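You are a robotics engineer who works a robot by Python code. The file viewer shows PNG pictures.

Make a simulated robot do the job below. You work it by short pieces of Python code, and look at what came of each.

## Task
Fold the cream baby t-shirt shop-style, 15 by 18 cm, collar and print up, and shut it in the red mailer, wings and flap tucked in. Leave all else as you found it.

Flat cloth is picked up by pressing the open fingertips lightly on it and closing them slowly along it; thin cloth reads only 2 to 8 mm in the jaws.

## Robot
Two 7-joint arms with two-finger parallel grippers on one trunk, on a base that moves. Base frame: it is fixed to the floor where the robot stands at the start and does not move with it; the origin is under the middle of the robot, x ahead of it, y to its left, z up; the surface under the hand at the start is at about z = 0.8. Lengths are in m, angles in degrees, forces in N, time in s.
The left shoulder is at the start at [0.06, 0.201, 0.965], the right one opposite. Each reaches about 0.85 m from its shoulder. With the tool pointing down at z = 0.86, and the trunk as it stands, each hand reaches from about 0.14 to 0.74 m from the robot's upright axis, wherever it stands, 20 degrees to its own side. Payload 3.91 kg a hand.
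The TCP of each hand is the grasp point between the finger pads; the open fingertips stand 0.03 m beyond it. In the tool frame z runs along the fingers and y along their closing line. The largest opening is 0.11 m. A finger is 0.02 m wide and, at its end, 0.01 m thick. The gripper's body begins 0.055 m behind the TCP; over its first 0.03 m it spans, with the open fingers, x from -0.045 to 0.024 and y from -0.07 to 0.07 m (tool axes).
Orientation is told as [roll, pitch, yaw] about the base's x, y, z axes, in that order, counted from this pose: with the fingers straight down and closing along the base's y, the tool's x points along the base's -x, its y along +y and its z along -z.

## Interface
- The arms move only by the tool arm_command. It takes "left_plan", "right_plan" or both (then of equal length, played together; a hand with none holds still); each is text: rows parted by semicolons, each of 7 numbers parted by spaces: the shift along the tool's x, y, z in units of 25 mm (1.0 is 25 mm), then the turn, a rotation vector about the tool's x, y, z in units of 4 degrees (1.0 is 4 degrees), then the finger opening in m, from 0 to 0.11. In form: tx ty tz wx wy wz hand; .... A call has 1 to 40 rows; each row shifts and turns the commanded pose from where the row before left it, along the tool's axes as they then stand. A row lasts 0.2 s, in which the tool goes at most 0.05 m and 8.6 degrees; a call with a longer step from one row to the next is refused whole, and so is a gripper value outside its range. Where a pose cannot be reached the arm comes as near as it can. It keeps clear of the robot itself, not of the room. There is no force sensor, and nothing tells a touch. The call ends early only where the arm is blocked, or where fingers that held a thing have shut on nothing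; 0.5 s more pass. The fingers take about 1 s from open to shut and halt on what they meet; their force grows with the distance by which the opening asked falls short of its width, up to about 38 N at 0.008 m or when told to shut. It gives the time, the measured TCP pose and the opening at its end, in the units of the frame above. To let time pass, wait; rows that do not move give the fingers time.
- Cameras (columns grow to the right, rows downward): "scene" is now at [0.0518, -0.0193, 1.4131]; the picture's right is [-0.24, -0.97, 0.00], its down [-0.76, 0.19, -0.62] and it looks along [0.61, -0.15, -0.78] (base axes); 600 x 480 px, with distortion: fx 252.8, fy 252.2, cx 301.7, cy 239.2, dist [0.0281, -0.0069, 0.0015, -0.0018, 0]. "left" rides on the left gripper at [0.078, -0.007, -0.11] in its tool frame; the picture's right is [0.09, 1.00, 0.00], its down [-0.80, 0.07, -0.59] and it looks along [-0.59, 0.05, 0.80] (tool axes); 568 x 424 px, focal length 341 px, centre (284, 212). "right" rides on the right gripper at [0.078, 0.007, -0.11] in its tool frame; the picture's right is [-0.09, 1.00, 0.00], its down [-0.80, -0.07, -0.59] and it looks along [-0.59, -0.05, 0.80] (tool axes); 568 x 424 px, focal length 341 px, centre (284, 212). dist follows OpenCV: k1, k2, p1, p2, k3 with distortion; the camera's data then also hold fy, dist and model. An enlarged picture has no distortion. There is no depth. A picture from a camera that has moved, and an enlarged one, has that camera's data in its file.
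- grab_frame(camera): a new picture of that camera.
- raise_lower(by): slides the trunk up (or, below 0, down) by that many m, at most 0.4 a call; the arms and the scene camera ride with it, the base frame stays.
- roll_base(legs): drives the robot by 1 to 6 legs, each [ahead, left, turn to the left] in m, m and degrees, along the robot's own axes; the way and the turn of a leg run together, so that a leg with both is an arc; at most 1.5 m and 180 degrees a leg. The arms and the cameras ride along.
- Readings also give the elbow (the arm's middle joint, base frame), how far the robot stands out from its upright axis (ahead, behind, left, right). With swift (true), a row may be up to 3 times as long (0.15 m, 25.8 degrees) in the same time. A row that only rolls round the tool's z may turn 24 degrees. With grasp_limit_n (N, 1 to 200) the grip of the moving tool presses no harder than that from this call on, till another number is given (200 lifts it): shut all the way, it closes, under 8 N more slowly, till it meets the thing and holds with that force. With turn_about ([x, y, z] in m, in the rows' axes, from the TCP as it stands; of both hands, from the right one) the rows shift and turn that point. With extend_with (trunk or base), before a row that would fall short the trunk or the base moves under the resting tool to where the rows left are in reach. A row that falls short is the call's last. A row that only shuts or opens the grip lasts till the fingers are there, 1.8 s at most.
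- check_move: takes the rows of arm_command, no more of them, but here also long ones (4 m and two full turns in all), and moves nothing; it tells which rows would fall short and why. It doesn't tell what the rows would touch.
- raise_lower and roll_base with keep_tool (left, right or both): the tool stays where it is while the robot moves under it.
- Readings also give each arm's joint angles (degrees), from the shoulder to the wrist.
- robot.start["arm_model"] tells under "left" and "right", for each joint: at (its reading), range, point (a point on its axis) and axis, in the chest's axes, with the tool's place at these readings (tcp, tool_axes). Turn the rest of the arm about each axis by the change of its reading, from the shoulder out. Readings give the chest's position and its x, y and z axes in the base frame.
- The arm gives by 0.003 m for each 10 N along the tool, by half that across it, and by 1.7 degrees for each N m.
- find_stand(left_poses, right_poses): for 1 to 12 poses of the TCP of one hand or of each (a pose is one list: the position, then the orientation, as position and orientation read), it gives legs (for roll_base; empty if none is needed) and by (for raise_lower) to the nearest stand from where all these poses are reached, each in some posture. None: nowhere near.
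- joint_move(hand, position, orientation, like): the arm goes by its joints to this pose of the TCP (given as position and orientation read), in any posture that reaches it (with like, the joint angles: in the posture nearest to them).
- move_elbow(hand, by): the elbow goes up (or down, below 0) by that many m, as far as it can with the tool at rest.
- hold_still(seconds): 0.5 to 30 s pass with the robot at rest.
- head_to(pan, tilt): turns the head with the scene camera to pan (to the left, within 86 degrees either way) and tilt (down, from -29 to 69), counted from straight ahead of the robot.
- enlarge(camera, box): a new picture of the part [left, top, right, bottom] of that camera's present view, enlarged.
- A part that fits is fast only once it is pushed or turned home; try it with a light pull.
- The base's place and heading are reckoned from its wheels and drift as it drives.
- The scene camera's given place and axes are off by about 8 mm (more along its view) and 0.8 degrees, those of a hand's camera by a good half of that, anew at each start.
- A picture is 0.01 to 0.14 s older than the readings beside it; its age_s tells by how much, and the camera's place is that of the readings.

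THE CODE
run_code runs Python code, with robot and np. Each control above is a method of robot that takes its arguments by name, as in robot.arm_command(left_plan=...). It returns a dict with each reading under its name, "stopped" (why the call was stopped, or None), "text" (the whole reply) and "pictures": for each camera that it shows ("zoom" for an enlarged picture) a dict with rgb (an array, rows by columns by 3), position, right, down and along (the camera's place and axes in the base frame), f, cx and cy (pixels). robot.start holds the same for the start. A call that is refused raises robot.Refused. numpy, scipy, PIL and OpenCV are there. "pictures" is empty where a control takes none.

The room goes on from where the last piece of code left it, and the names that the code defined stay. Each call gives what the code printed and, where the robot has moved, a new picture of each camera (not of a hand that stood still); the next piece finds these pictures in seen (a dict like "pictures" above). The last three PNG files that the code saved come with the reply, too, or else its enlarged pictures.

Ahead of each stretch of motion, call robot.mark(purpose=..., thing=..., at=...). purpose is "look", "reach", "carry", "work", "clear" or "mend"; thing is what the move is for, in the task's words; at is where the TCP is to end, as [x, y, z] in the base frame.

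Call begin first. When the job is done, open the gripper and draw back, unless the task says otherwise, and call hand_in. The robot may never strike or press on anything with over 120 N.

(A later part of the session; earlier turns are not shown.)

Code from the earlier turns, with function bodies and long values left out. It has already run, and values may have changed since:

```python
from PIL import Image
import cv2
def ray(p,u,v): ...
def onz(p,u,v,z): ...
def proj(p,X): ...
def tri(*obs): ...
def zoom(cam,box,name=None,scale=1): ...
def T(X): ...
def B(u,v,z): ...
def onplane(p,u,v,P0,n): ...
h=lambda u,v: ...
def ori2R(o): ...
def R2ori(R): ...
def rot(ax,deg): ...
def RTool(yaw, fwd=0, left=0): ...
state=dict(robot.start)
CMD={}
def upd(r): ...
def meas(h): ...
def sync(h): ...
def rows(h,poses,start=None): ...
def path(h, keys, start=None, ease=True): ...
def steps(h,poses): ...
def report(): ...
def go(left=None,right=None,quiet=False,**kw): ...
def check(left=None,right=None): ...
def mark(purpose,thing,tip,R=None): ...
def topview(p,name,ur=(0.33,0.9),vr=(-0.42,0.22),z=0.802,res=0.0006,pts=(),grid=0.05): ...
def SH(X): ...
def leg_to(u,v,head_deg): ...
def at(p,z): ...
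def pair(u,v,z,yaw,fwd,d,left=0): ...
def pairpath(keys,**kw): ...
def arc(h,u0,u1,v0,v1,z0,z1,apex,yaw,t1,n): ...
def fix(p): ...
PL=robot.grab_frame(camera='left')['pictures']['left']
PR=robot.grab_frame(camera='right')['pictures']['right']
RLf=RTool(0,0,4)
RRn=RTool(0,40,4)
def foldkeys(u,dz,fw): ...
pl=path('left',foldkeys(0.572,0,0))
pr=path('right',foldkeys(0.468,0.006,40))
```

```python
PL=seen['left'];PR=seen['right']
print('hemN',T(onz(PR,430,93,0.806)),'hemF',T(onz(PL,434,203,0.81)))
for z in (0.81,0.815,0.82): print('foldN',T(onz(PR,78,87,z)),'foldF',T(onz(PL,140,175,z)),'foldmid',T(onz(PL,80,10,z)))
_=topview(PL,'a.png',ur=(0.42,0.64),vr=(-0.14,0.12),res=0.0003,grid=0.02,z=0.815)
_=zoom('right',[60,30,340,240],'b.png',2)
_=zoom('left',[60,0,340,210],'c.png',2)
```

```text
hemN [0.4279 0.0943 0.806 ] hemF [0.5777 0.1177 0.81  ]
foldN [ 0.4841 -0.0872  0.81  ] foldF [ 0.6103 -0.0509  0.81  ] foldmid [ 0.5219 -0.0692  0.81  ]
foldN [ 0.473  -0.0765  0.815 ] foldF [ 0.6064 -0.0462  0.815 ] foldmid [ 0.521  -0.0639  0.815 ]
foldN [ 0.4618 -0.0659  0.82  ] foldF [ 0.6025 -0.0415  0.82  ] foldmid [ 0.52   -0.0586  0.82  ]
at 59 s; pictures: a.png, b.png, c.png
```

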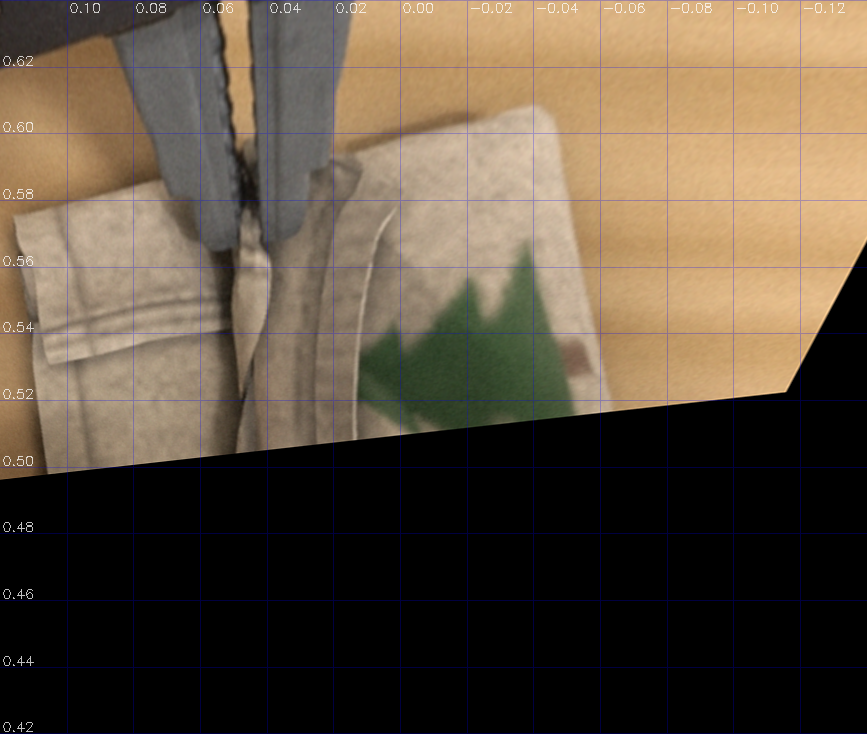

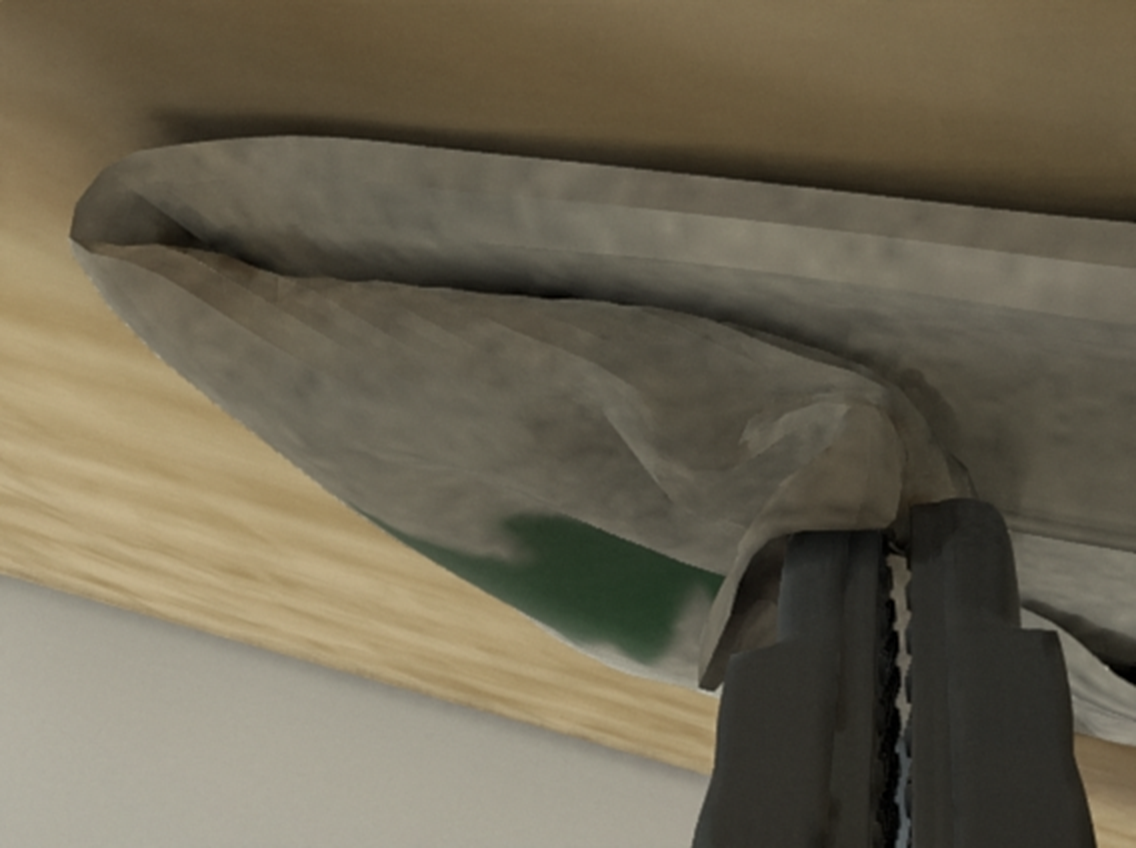

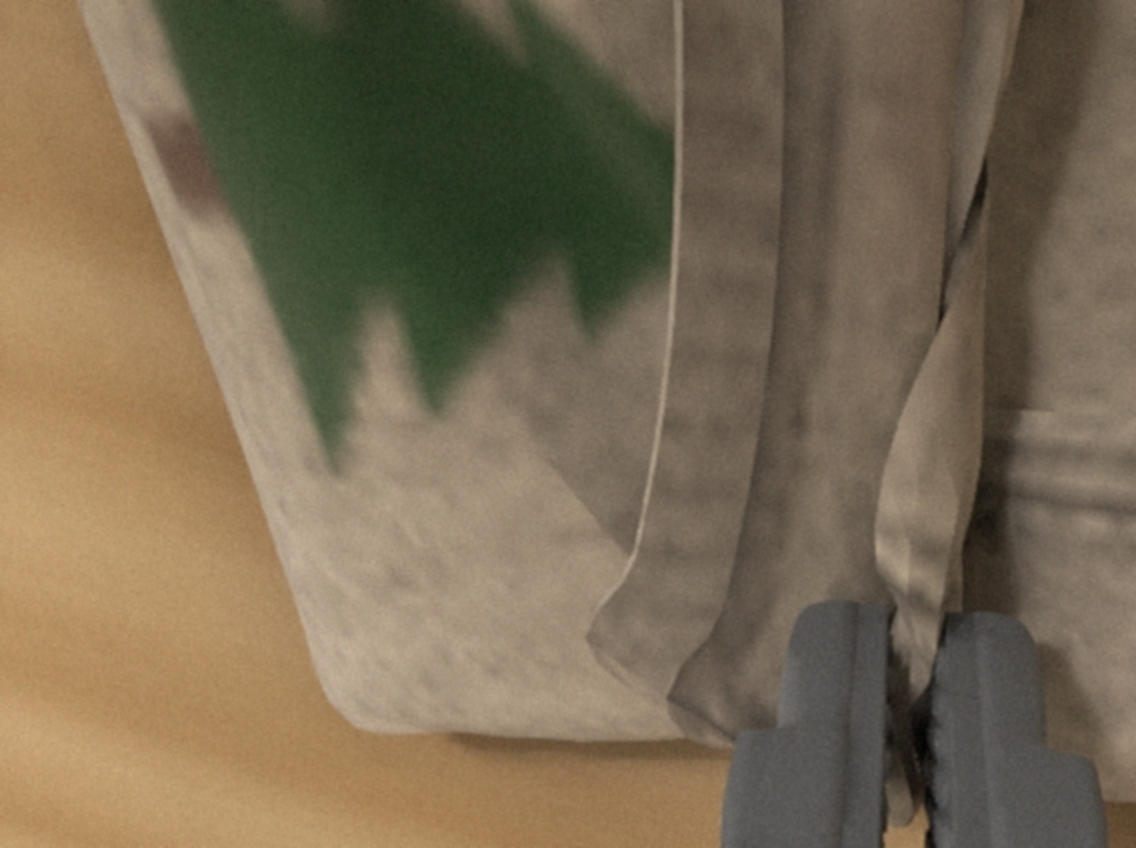

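```python
mark('work','cream baby t-shirt',[0.570,0.056,0.825])
RLp=RTool(9,0,-15); RRp=rot([0,0,1],9)@RTool(0,40,-15)
pl=path('left',[(3,[0.570,0.056,0.825],RLp,0.0)]);pr=path('right',[(3,[0.4635,0.047,0.830],RRp,0.0)])
r=go(pl,pr,quiet=True)
mark('clear','cream baby t-shirt',[0.575,0.02,0.87])
RLp=RTool(9); RRp=rot([0,0,1],9)@RTool(0,35)
pl=[(CMD['left'][0],CMD['left'][1],0.018)]+path('left',[(4,[0.569,0.064,0.856],RTool(9,0,-8),0.018),(4,[0.575,0.02,0.872],RLp,0.018)])
pr=[(CMD['right'][0],CMD['right'][1],0.018)]+path('right',[(4,[0.460,0.055,0.862],rot([0,0,1],9)@RTool(0,38,-8),0.018),(4,[0.468,0.005,0.876],RRp,0.018)])
pl=[(p,R,0.018) for p,R,g in pl];pr=[(p,R,0.018) for p,R,g in pr]
r=go(pl,pr)
_=zoom('right',[100,0,460,270],'b.png',2)
_=zoom('left',[100,0,460,270],'c.png',2)
```

```text
t 63.3
left tip [0.5744 0.0194 0.8719] err [-0.0006 -0.0006 -0.0001] rot err [-0.1 -0.  -0. ] grip 0.0179 q [-26.2, 42.9, -13.2, 77.4, -11.2, 66.4, 30.2] elbow [0.3  0.12 1.23]
right tip [0.4669 0.0046 0.8767] err [-0.0011 -0.0004  0.0007] rot err [-0.1 -0.1  0.1] grip 0.0179 q [-53.2, 35.2, -4.6, 113.0, -64.6, 35.2, 89.8] elbow [ 0.21 -0.22  1.28]
at 63 s; pictures: scene, right, left, b.png, c.png
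```

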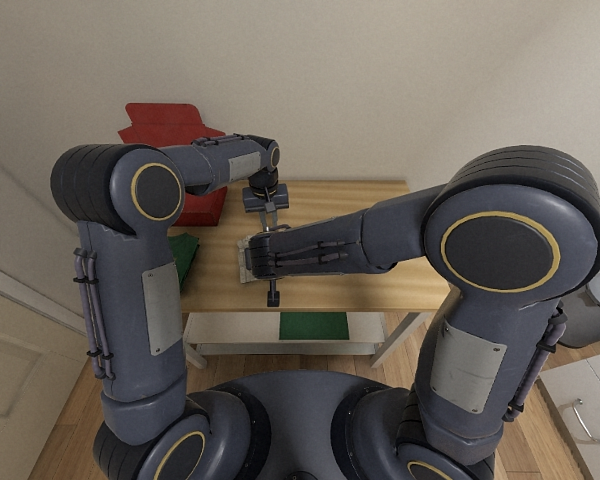

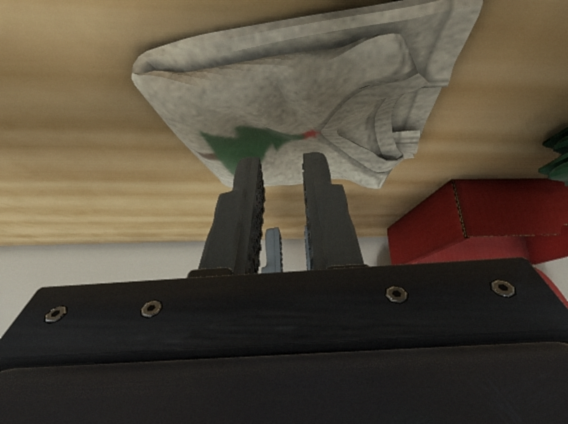

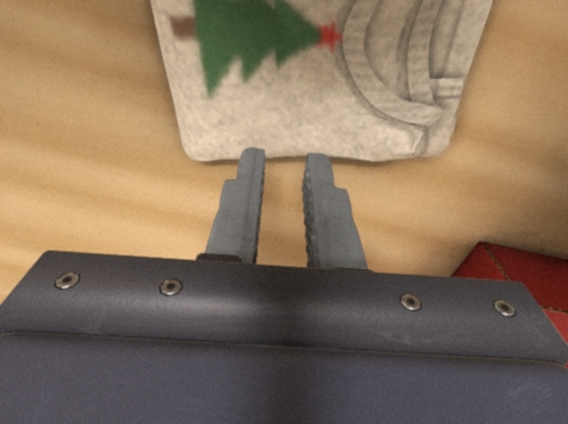

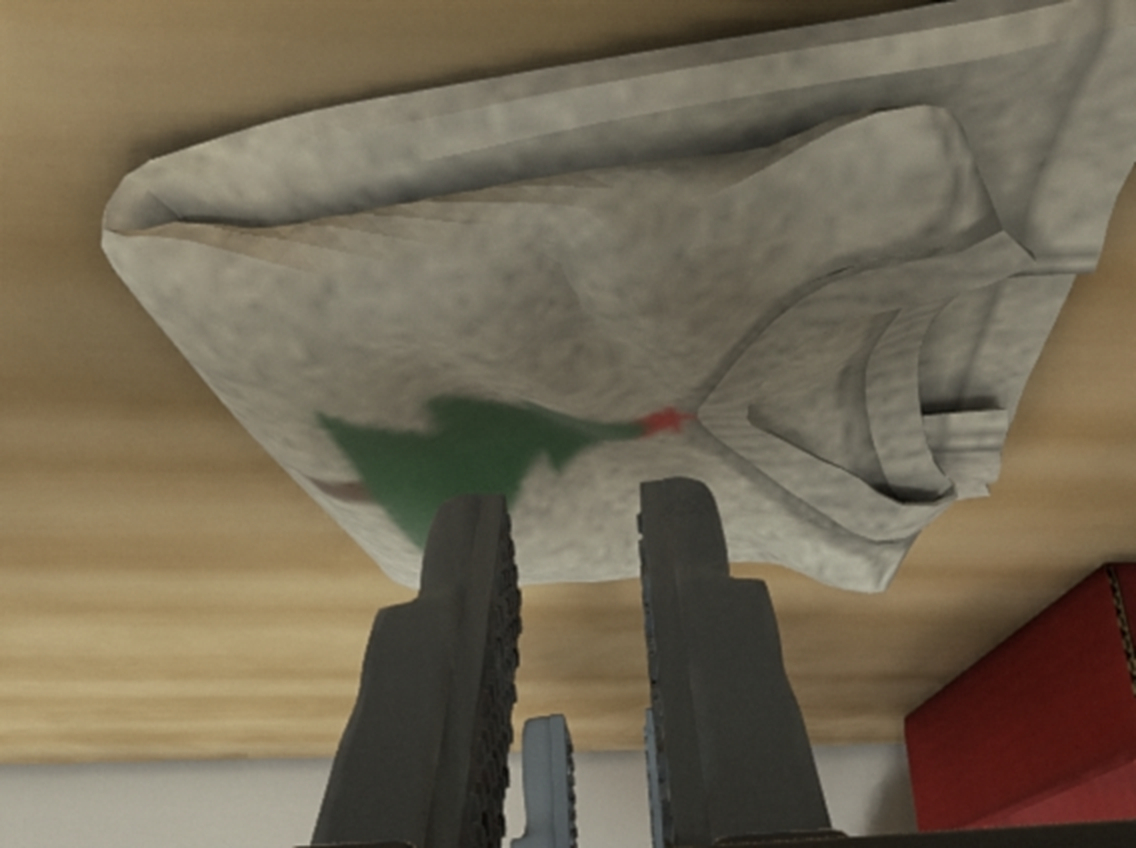

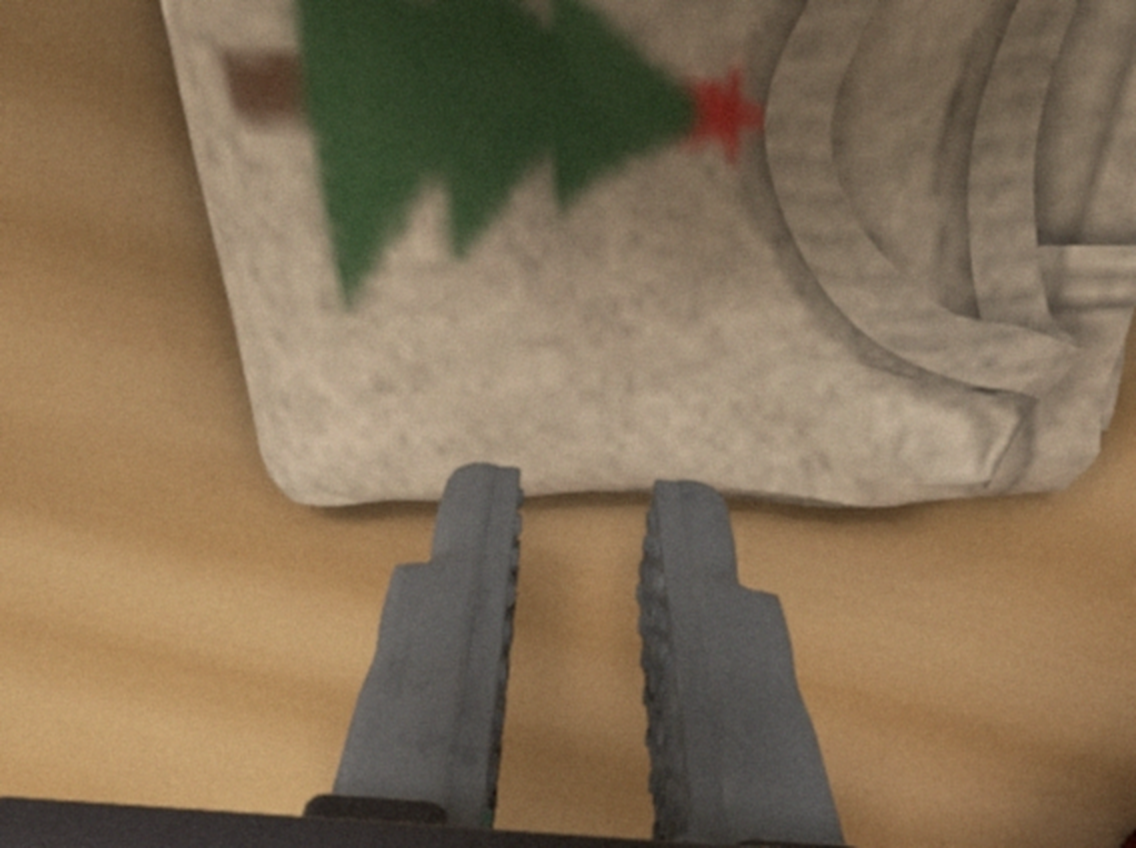

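```python
pl=path('left',[(8,[0.54,0.085,0.885],RTool(-36,0,-4),0.04),(9,[0.465,0.115,0.875],RTool(-81,0,-10),0.055)])
pr=path('right',[(8,[0.47,-0.06,0.885],RTool(54,15,4),0.04),(9,[0.49,-0.08,0.875],RTool(99,0,10),0.055)])
check(pl,pr)
mark('reach','cream baby t-shirt',*pl[-1][:2])
r=go(pl,pr)
zs5=fix(zoom('scene',[225,210,325,290],'b.png',2))
_=topview(zs5,'c.png',ur=(0.38,0.66),vr=(-0.12,0.16),res=0.0003,z=0.815,grid=0.02)
```

```text
L (17, np.float64(0.0129), np.float64(7.48))
R (17, np.float64(0.0114), np.float64(8.02))
every row is in reach
t 67.4
left tip [0.4651 0.1138 0.8753] err [ 0.0001 -0.0012  0.0003] rot err [-0.1 -0.1 -0.2] grip 0.0559 q [1.2, 18.9, 6.9, 106.0, -14.6, 56.8, -67.5] elbow [0.21 0.24 1.26]
right tip [ 0.4894 -0.0803  0.8757] err [-0.0006 -0.0003  0.0007] rot err [ 0.1  0.1 -0.1] grip 0.0559 q [-4.6, 37.6, 30.2, 94.6, -30.6, 60.9, -51.5] elbow [ 0.3  -0.35  1.22]
at 67 s; pictures: scene, right, left, b.png, c.png
```

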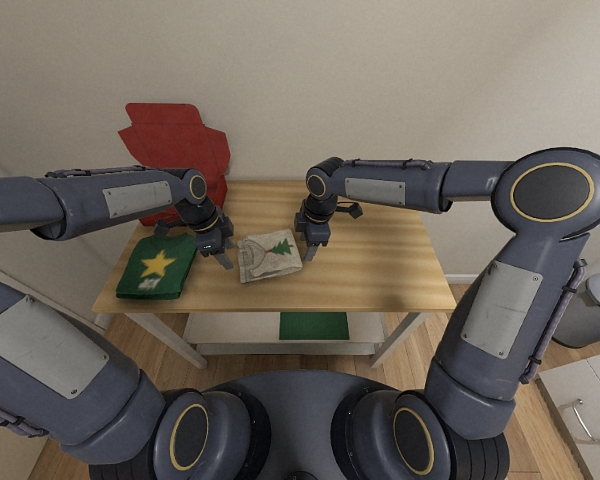

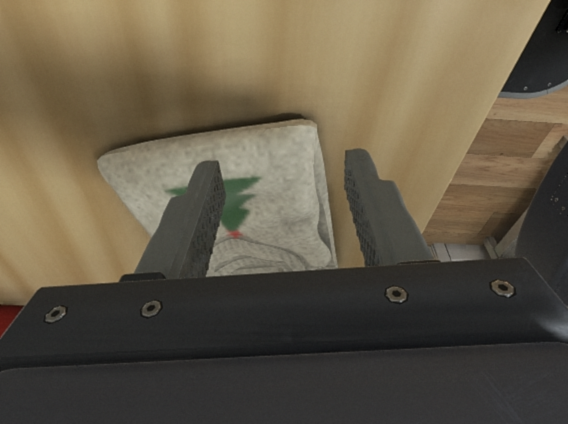

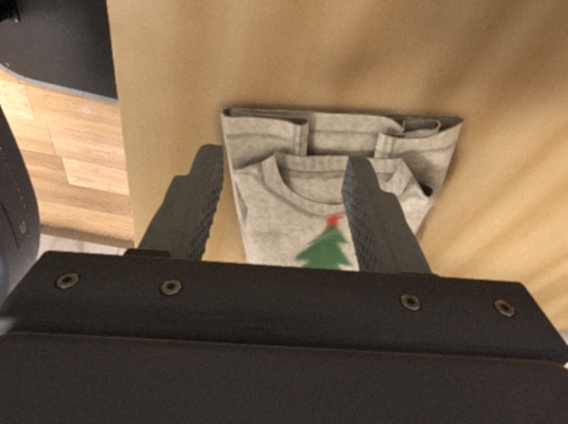

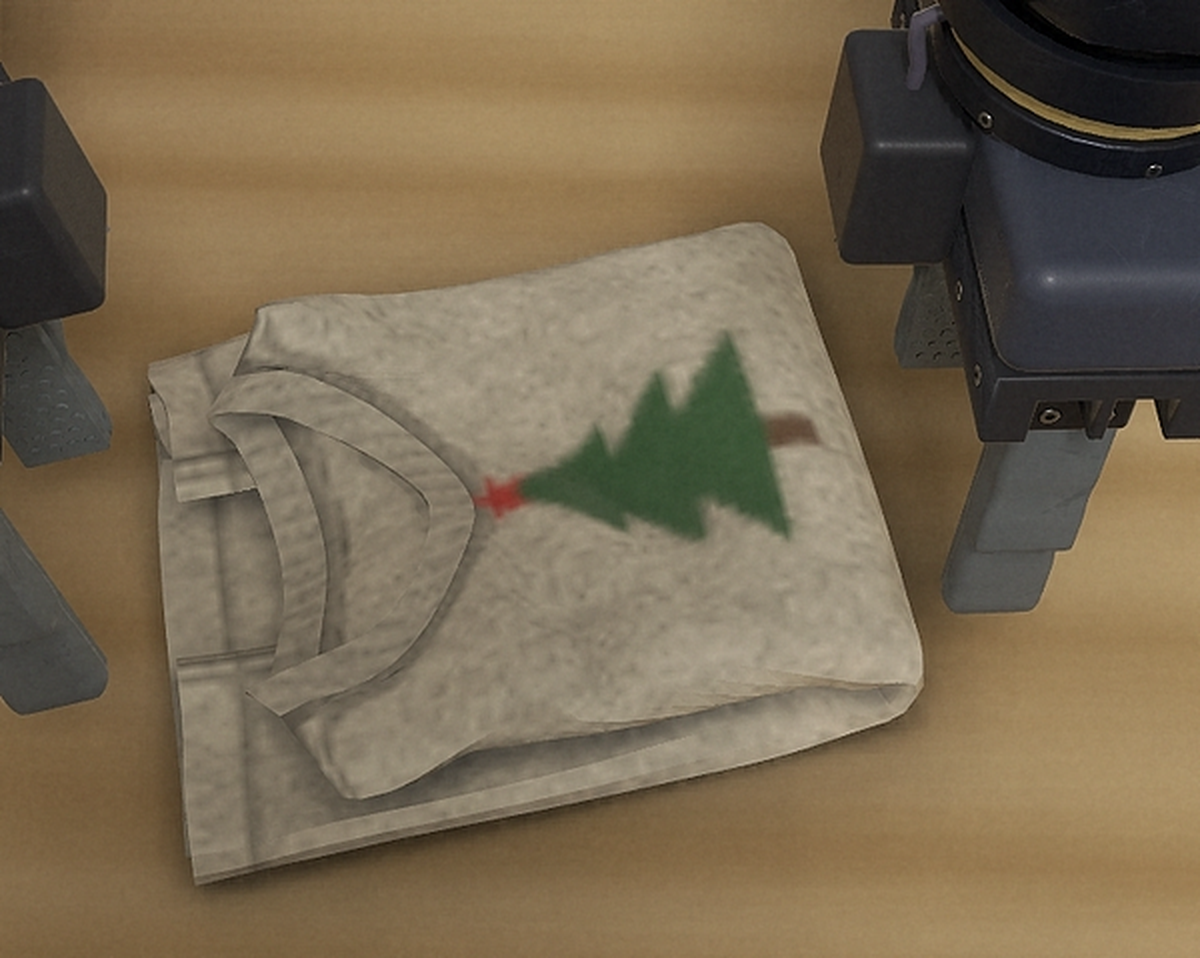

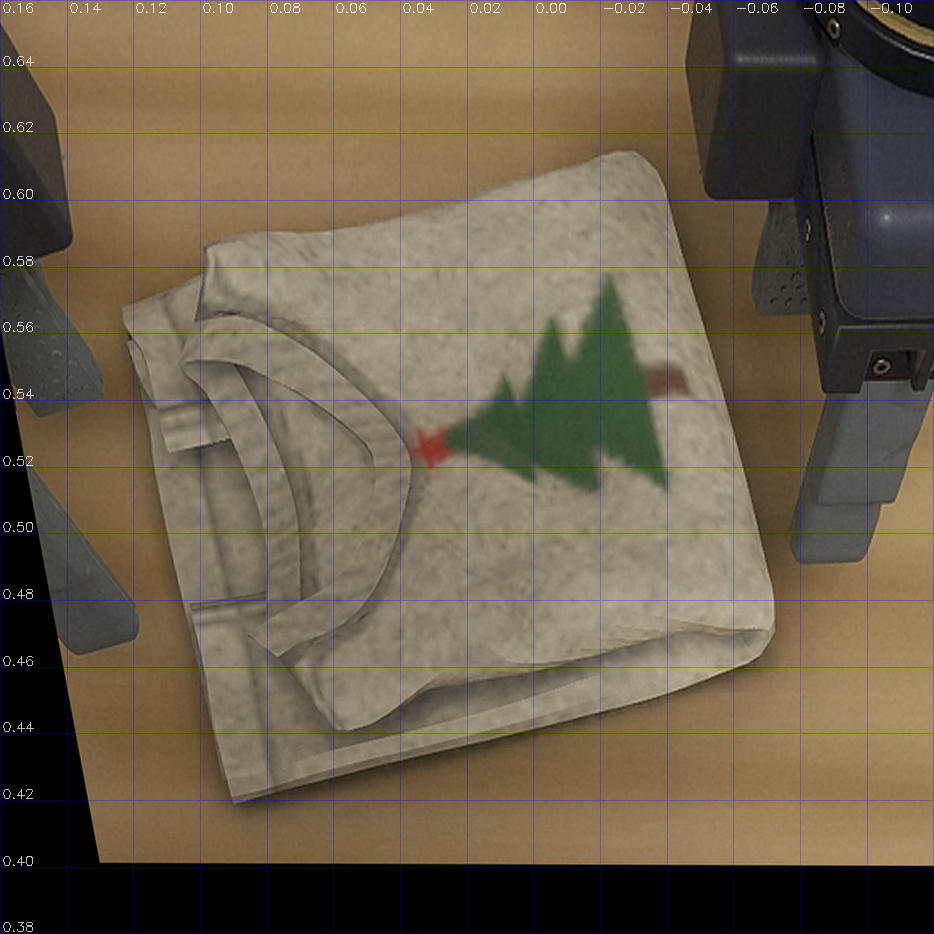

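```python
zl=zoom('left',[200,90,480,270],'a.png',2)
zc2=fix(zoom('scene',[232,230,292,286],'b.png',2))
zr=zoom('right',[80,100,360,280],'c.png',2)
```

```text
at 67 s; pictures: a.png, b.png, c.png
```

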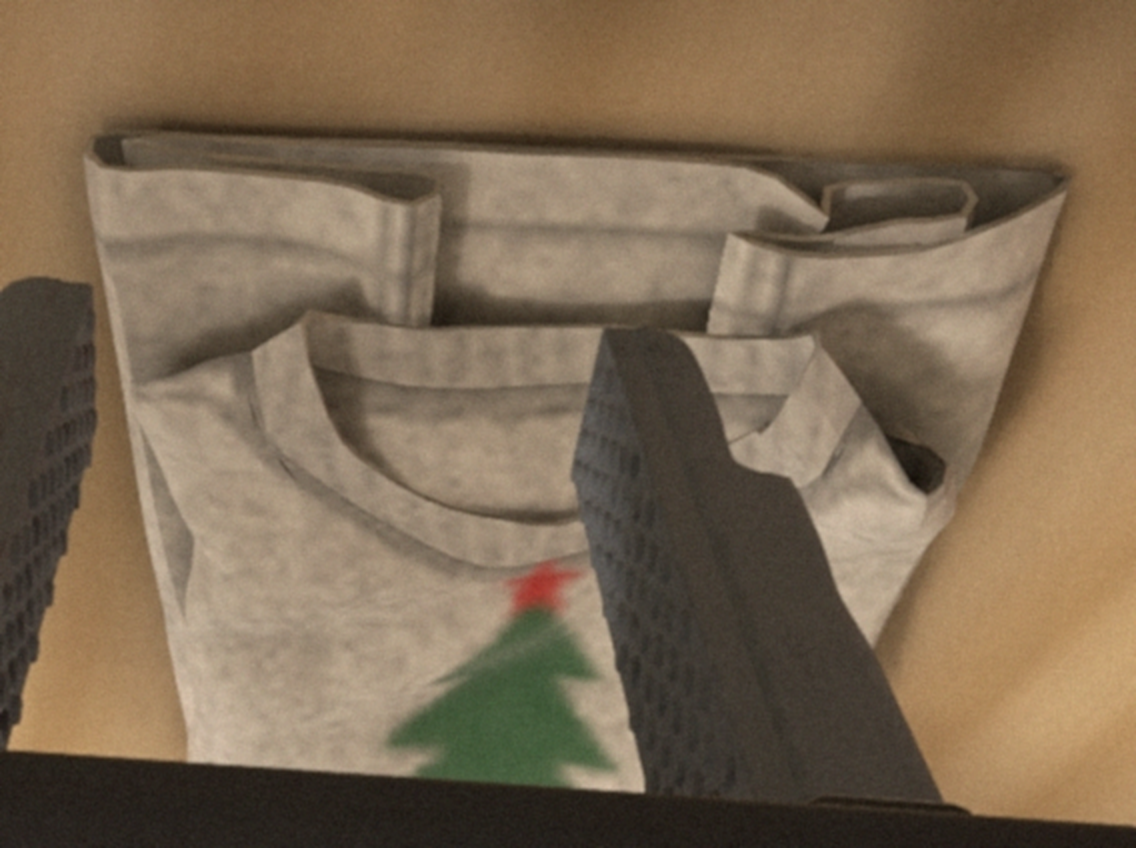

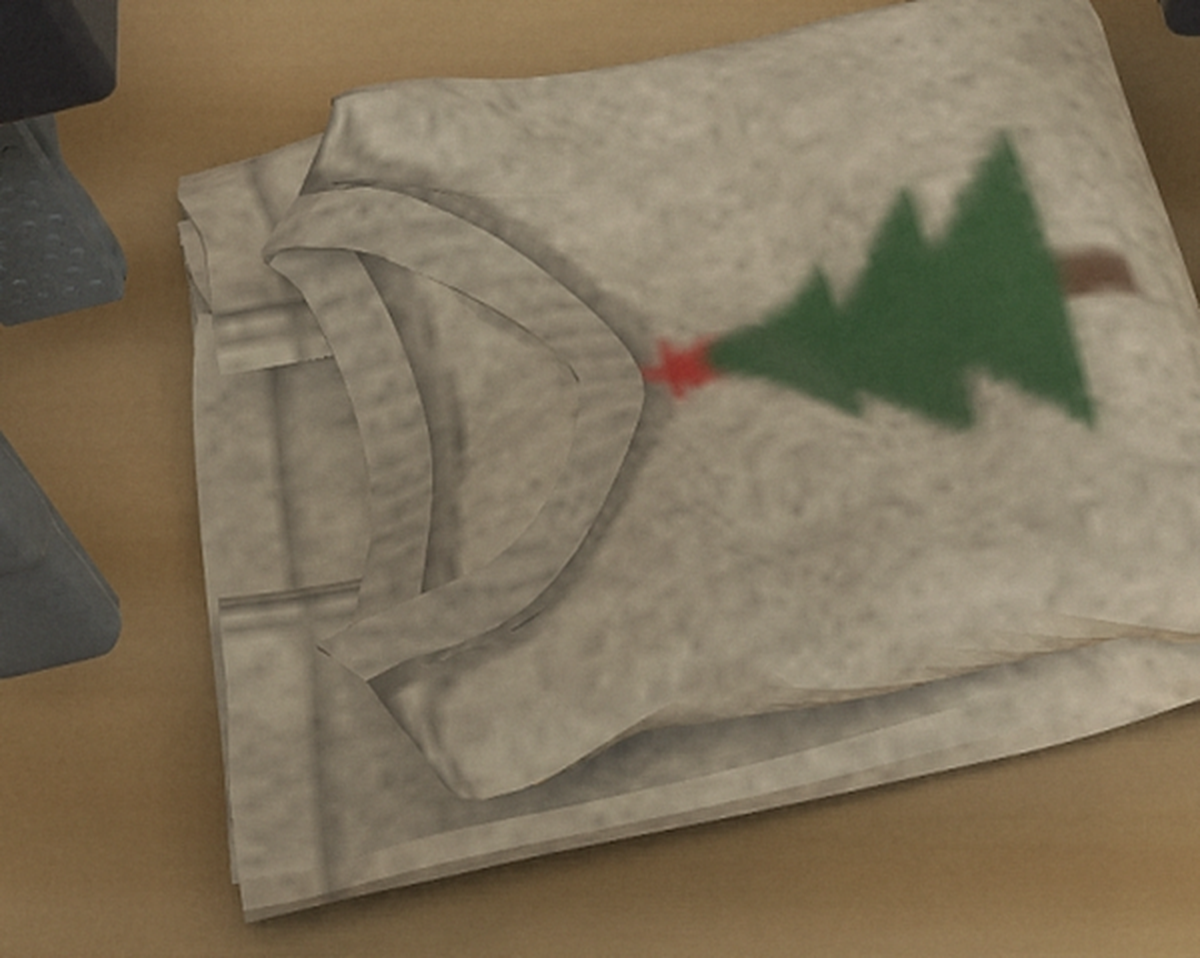

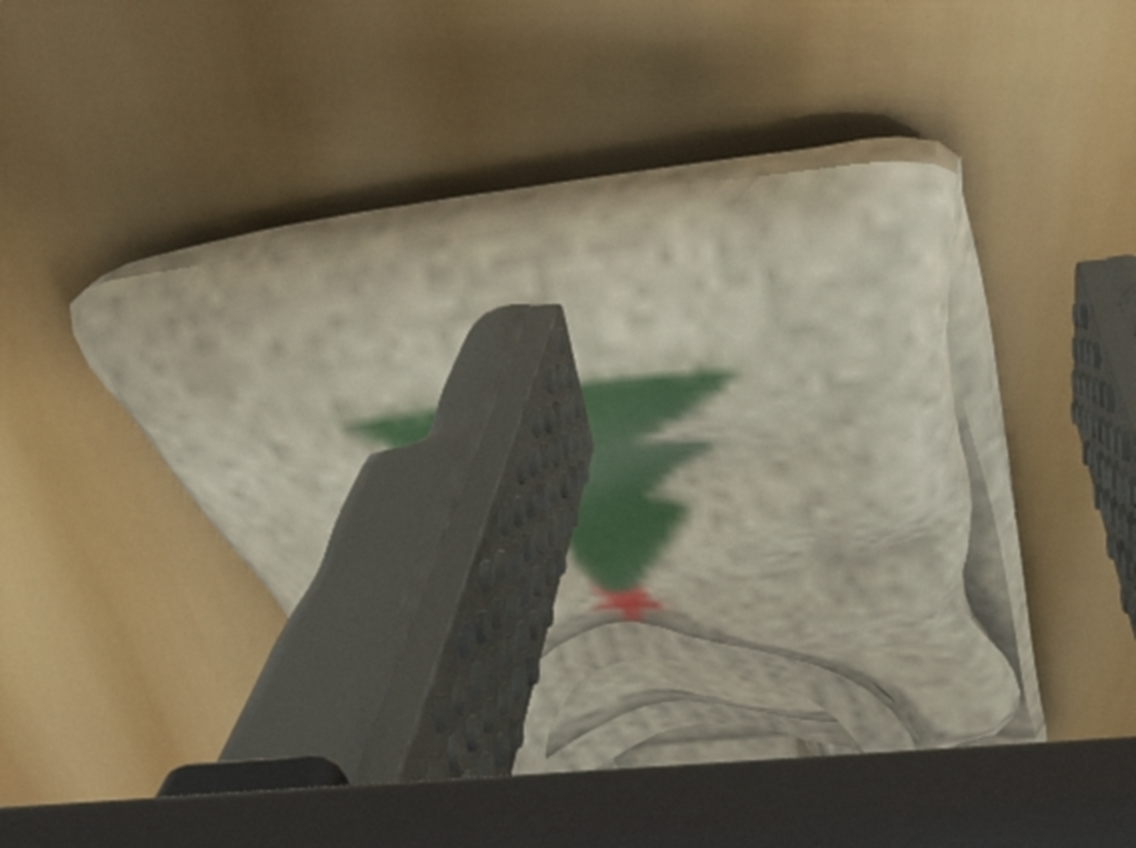

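```python
P3={}
for n,o in dict(hemN=[(zc2,248,918),(zl,92,150)],hemF=[(zc2,180,180),(zl,1068,178)],neckN=[(zc2,318,648),(zl,309,311)],neckF=[(zc2,266,260),(zl,815,336)],ribN=[(zc2,368,682),(zl,252,350)],shN=[(zc2,470,797),(zl,137,392)],shF=[(zc2,335,98),(zl,928,494)],
  star=[(zc2,680,368),(zl,542,588),(zr,628,603)],flapN=[(zc2,220,598),(zl,438,195)],flapF=[(zc2,220,372),(zl,728,235)],xN=[(zc2,360,582),(zl,430,326)],xF=[(zc2,330,355),(zl,708,334)],back=[(zc2,370,470),(zl,570,325)],
  treeN=[(zc2,1096,428),(zr,735,373)],treeF=[(zc2,1004,130),(zr,345,430)],foldN=[(zs5,922,685),(zr,958,165)],foldF=[(zs5,780,235),(zr,72,305)],front=[(zc2,577,385),(zl,545,524)]).items():
    X,e=tri(*[(p,u/2,v/2) for p,u,v in o]);P3[n]=T(X);print(n,T(X),e)
hm=(P3['hemN']+P3['hemF'])/2; fm=(P3['foldN']+P3['foldF'])/2
ea=hm-fm; ea[2]=0; print('len',np.linalg.norm(ea)); ea/=np.linalg.norm(ea); el=np.array([ea[1],-ea[0],0]); print(ea,el,np.degrees(np.arctan2(el[1],el[0])),hm)
for n,X in P3.items(): print(n,np.round([(X-hm)@ea,(X-hm)@el,X[2]],4))
```

```text
hemN [0.4263 0.0926 0.8029] [0.0001, 0.0001]
hemF [0.5758 0.1269 0.8025] [0.0009, 0.0009]
neckN [0.4649 0.0839 0.8206] [0.0006, 0.0006]
neckF [0.541  0.1025 0.8239] [0.0008, 0.0008]
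ribN [0.4577 0.0748 0.8217] [0.0006, 0.0006]
shN [0.4402 0.0569 0.8164] [0.0, 0.0]
shF [0.5628 0.0906 0.841 ] [0.001, 0.001]
star [0.5217 0.032  0.8207] [0.0022, 0.0014, 0.002]
flapN [0.4802 0.1038 0.8117] [0.0007, 0.0007]
flapF [0.5247 0.11   0.8138] [0.0007, 0.0007]
xN [0.4848 0.0807 0.8117] [0.0007, 0.0007]
xF [0.5295 0.0917 0.8131] [0.0002, 0.0002]
back [0.5093 0.0833 0.8072] [0.0003, 0.0003]
treeN [ 0.5004 -0.0409  0.8343] [0.0016, 0.0016]
treeF [ 0.5634 -0.0239  0.8346] [0.0013, 0.0013]
foldN [ 0.4689 -0.0712  0.8197] [0.0015, 0.0015]
foldF [ 0.6077 -0.0355  0.8206] [0.0019, 0.0019]
front [0.5176 0.0475 0.8188] [0.0012, 0.0012]
len 0.16729835584783354
[-0.2229  0.9748  0.    ] [0.9748 0.2229 0.    ] 12.878465396579132 [0.501  0.1097 0.8027]
hemN [-0.0001 -0.0767  0.8029]
hemF [0.0001 0.0767 0.8025]
neckN [-0.0171 -0.041   0.8206]
neckF [-0.016   0.0374  0.8239]
ribN [-0.0244 -0.0501  0.8217]
shN [-0.0379 -0.071   0.8164]
shF [-0.0325  0.0559  0.841 ]
star [-0.0804  0.0028  0.8207]
flapN [-0.0011 -0.0216  0.8117]
flapF [-0.0051  0.0232  0.8138]
xN [-0.0247 -0.0223  0.8117]
xF [-0.0239  0.0237  0.8131]
back [-0.0277  0.0022  0.8072]
treeN [-0.1467 -0.0342  0.8343]
treeF [-0.1442  0.031   0.8346]
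foldN [-0.1692 -0.0716  0.8197]
foldF [-0.1654  0.0716  0.8206]
front [-0.0644  0.0023  0.8188]
at 67 s; pictures: none, as the robot has not moved
```

```python
PA=12.9
def PK(a,l,z): X=hm+a*ea+l*el; return np.array([X[0],X[1],z])
RLf=RTool(-180+PA); RRn=rot([0,0,1],PA)@RTool(0,25)
pl=path('left',[(8,[0.525,0.105,0.885],RTool(-125,0,-4),0.048),(9,PK(-0.037,0.054,0.858),RLf,0.042)])
pr=path('right',[(8,[0.465,-0.025,0.878],RTool(55,12,4),0.048),(9,PK(-0.039,-0.053,0.848),RRn,0.042)])
check(pl,pr)
mark('mend','cream baby t-shirt',*pl[-1][:2])
r=go(pl,pr)
PL=robot.grab_frame(camera='left')['pictures']['left'];PR=robot.grab_frame(camera='right')['pictures']['right']
def draw(P,pts,name,box=None,scale=2):
    im=cv2.resize(P['rgb'],None,fx=scale,fy=scale,interpolation=cv2.INTER_CUBIC)
    for poly in pts:
        q=np.array([(proj(P,B(*X))+0.5)*scale-0.5 for X in poly]).round().astype(np.int32)
        if len(q)==1: cv2.circle(im,tuple(int(x) for x in q[0]),4,(255,0,255),-1)
        else: cv2.polylines(im,[q],True,(0,255,255),1,cv2.LINE_AA)
    Image.fromarray(im).save(name)
def foot(p,R,w): return [[p+s*(w/2+y)*R[:,1]+x*R[:,0] for x,y in((-.01,0),(.01,0),(.01,.01),(-.01,.01))] for s in(-1,1)]
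draw(PL,foot(PK(-0.037,0.054,0.825),RLf,0.042),'a.png');draw(PR,foot(PK(-0.039,-0.053,0.818),RRn,0.042),'b.png')
```

```text
L (17, np.float64(0.0105), np.float64(7.35))
R (17, np.float64(0.0135), np.float64(7.49))
every row is in reach
t 72.2
left tip [0.5613 0.0856 0.858 ] err [-0.0006 -0.0001  0.    ] rot err [-0.1  0.2  0.2] grip 0.0416 q [2.2, 38.6, 20.0, 84.5, -34.4, 68.2, -136.7] elbow [0.31 0.23 1.21]
right tip [0.4572 0.0593 0.8487] err [-0.0008 -0.0006  0.0007] rot err [-0.3  0.2 -0. ] grip 0.0429 q [-51.7, 44.2, -0.9, 100.8, -45.5, 39.2, 70.7] elbow [ 0.24 -0.18  1.26]
at 72 s; pictures: scene, right, left, a.png, b.png
```

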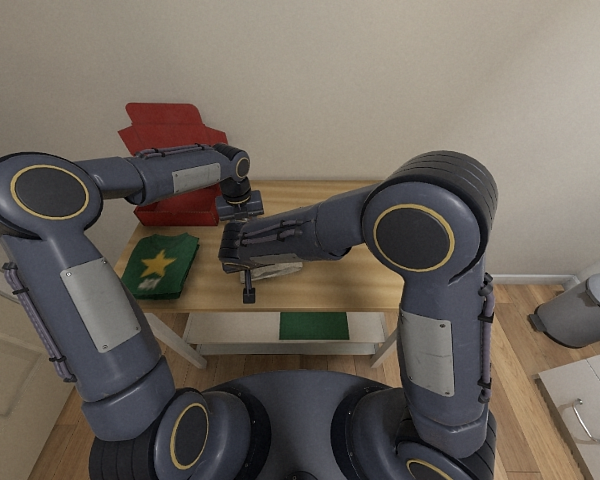

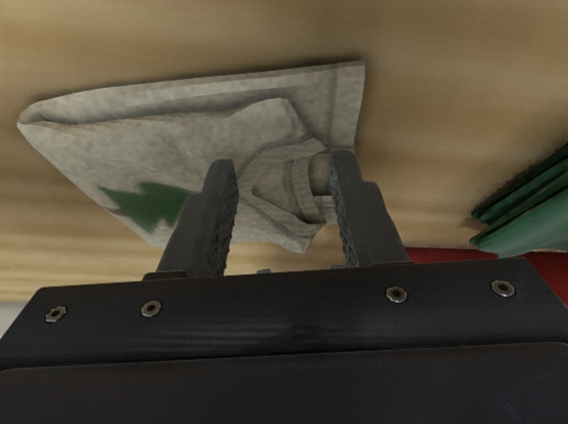

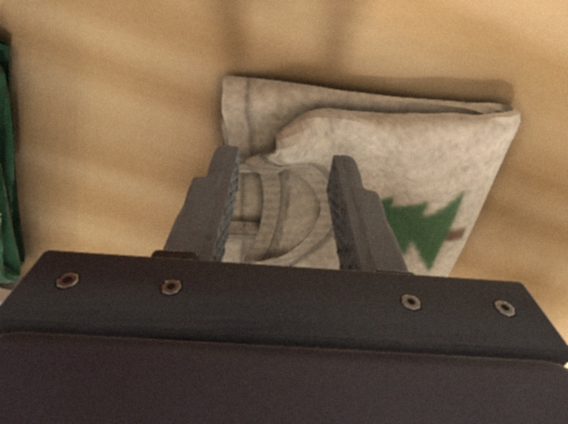

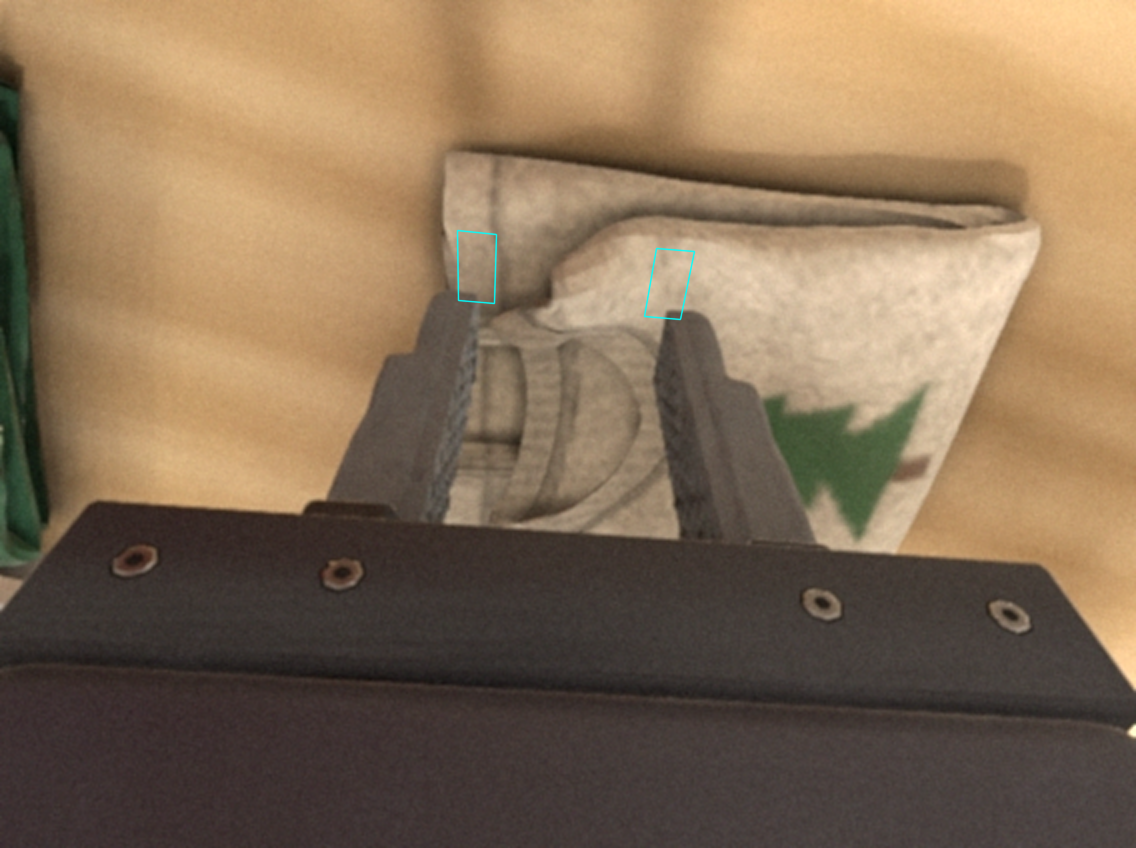

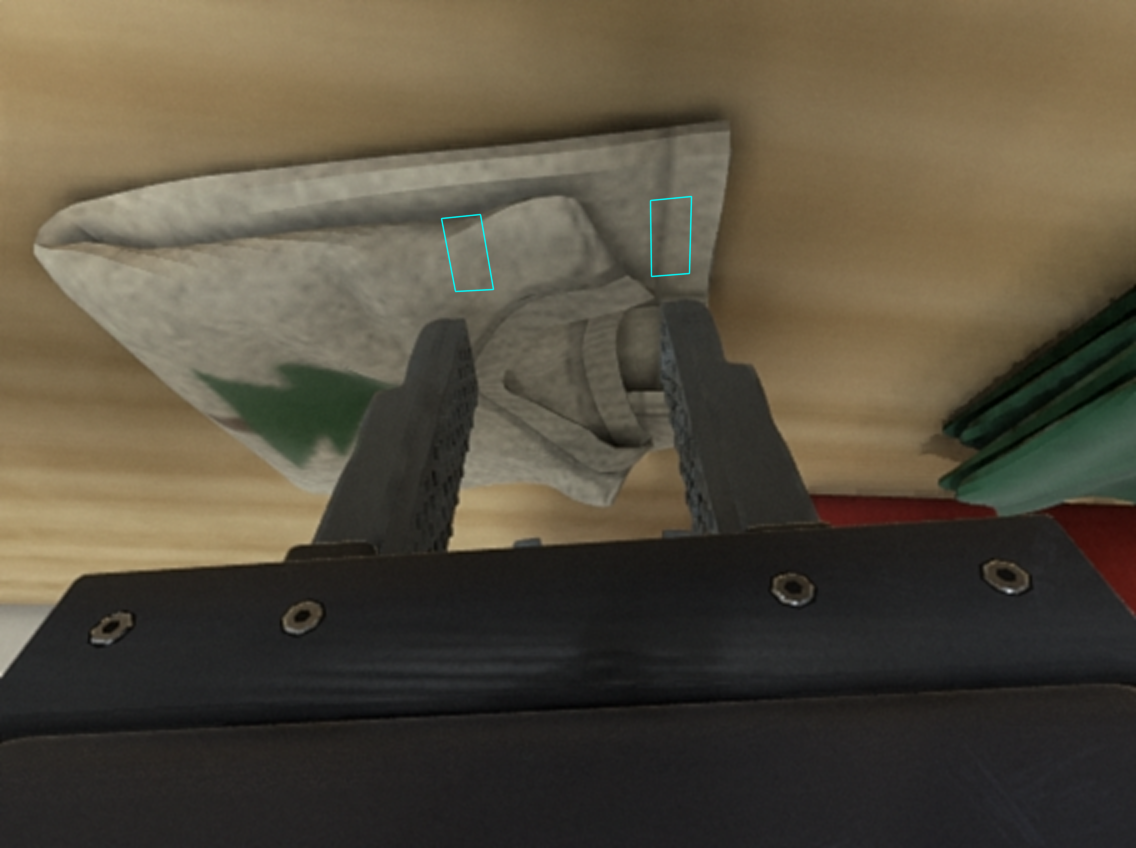

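```python
mark('mend','cream baby t-shirt',PK(-0.056,0.054,0.816))
r=go(path('left',[(4,PK(-0.038,0.054,0.8165),None,0.042)]),path('right',[(4,PK(-0.039,-0.049,0.815),None,0.042)]))
r=go(path('left',[(8,PK(-0.056,0.054,0.8165),None,0.0),(1,None,None,0.0)],ease=False),path('right',[(8,PK(-0.057,-0.049,0.815),None,0.0),(1,None,None,0.0)],ease=False))
if min(state['left_grip_width'],state['right_grip_width'])>0.001:
    r=go(path('left',[(4,PK(-0.062,0.054,0.852),None,0.0)]),path('right',[(4,PK(-0.062,-0.049,0.852),None,0.0)]))
_=zoom('left',[170,30,540,300],'a.png',2);_=zoom('right',[10,0,400,290],'b.png',2)
```

```text
t 73.8
left tip [0.5616 0.084  0.8161] err [-0.0005 -0.0008 -0.0004] rot err [-0.1  0.2  0.2] grip 0.0416 q [2.9, 42.1, 18.6, 86.8, -36.5, 62.5, -135.1] elbow [0.33 0.23 1.2 ]
right tip [0.4608 0.0599 0.8161] err [-0.0012 -0.0009  0.0011] rot err [ 0.  -0.2 -0.1] grip 0.0419 q [-52.8, 48.0, -4.0, 102.2, -48.6, 33.4, 74.9] elbow [ 0.25 -0.16  1.25]
t 75.9
left tip [0.5655 0.067  0.8166] err [-0.0007 -0.0002  0.0001] rot err [-0.2 -0.  -0.1] grip 0.0051 q [1.0, 43.5, 18.7, 85.5, -36.7, 63.0, -133.6] elbow [0.33 0.22 1.19]
right tip [0.4645 0.0427 0.8165] err [-0.0015 -0.0005  0.0015] rot err [-0.1 -0.  -0.1] grip 0.006 q [-51.3, 46.4, -4.6, 104.2, -49.0, 32.4, 73.7] elbow [ 0.25 -0.17  1.25]
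t 77.4
left tip [0.567  0.0611 0.8522] err [-0.0005 -0.0002  0.0002] rot err [-0.2 -0.  -0.1] grip 0.005 q [-0.4, 41.2, 20.0, 82.9, -35.0, 68.0, -134.3] elbow [0.32 0.22 1.2 ]
right tip [0.4658 0.0376 0.8531] err [-0.0013 -0.0007  0.0011] rot err [-0.2  0.1 -0.2] grip 0.0039 q [-49.8, 41.6, -1.8, 103.0, -45.5, 38.0, 68.4] elbow [ 0.24 -0.2   1.26]
at 77 s; pictures: scene, right, left, a.png, b.png
```

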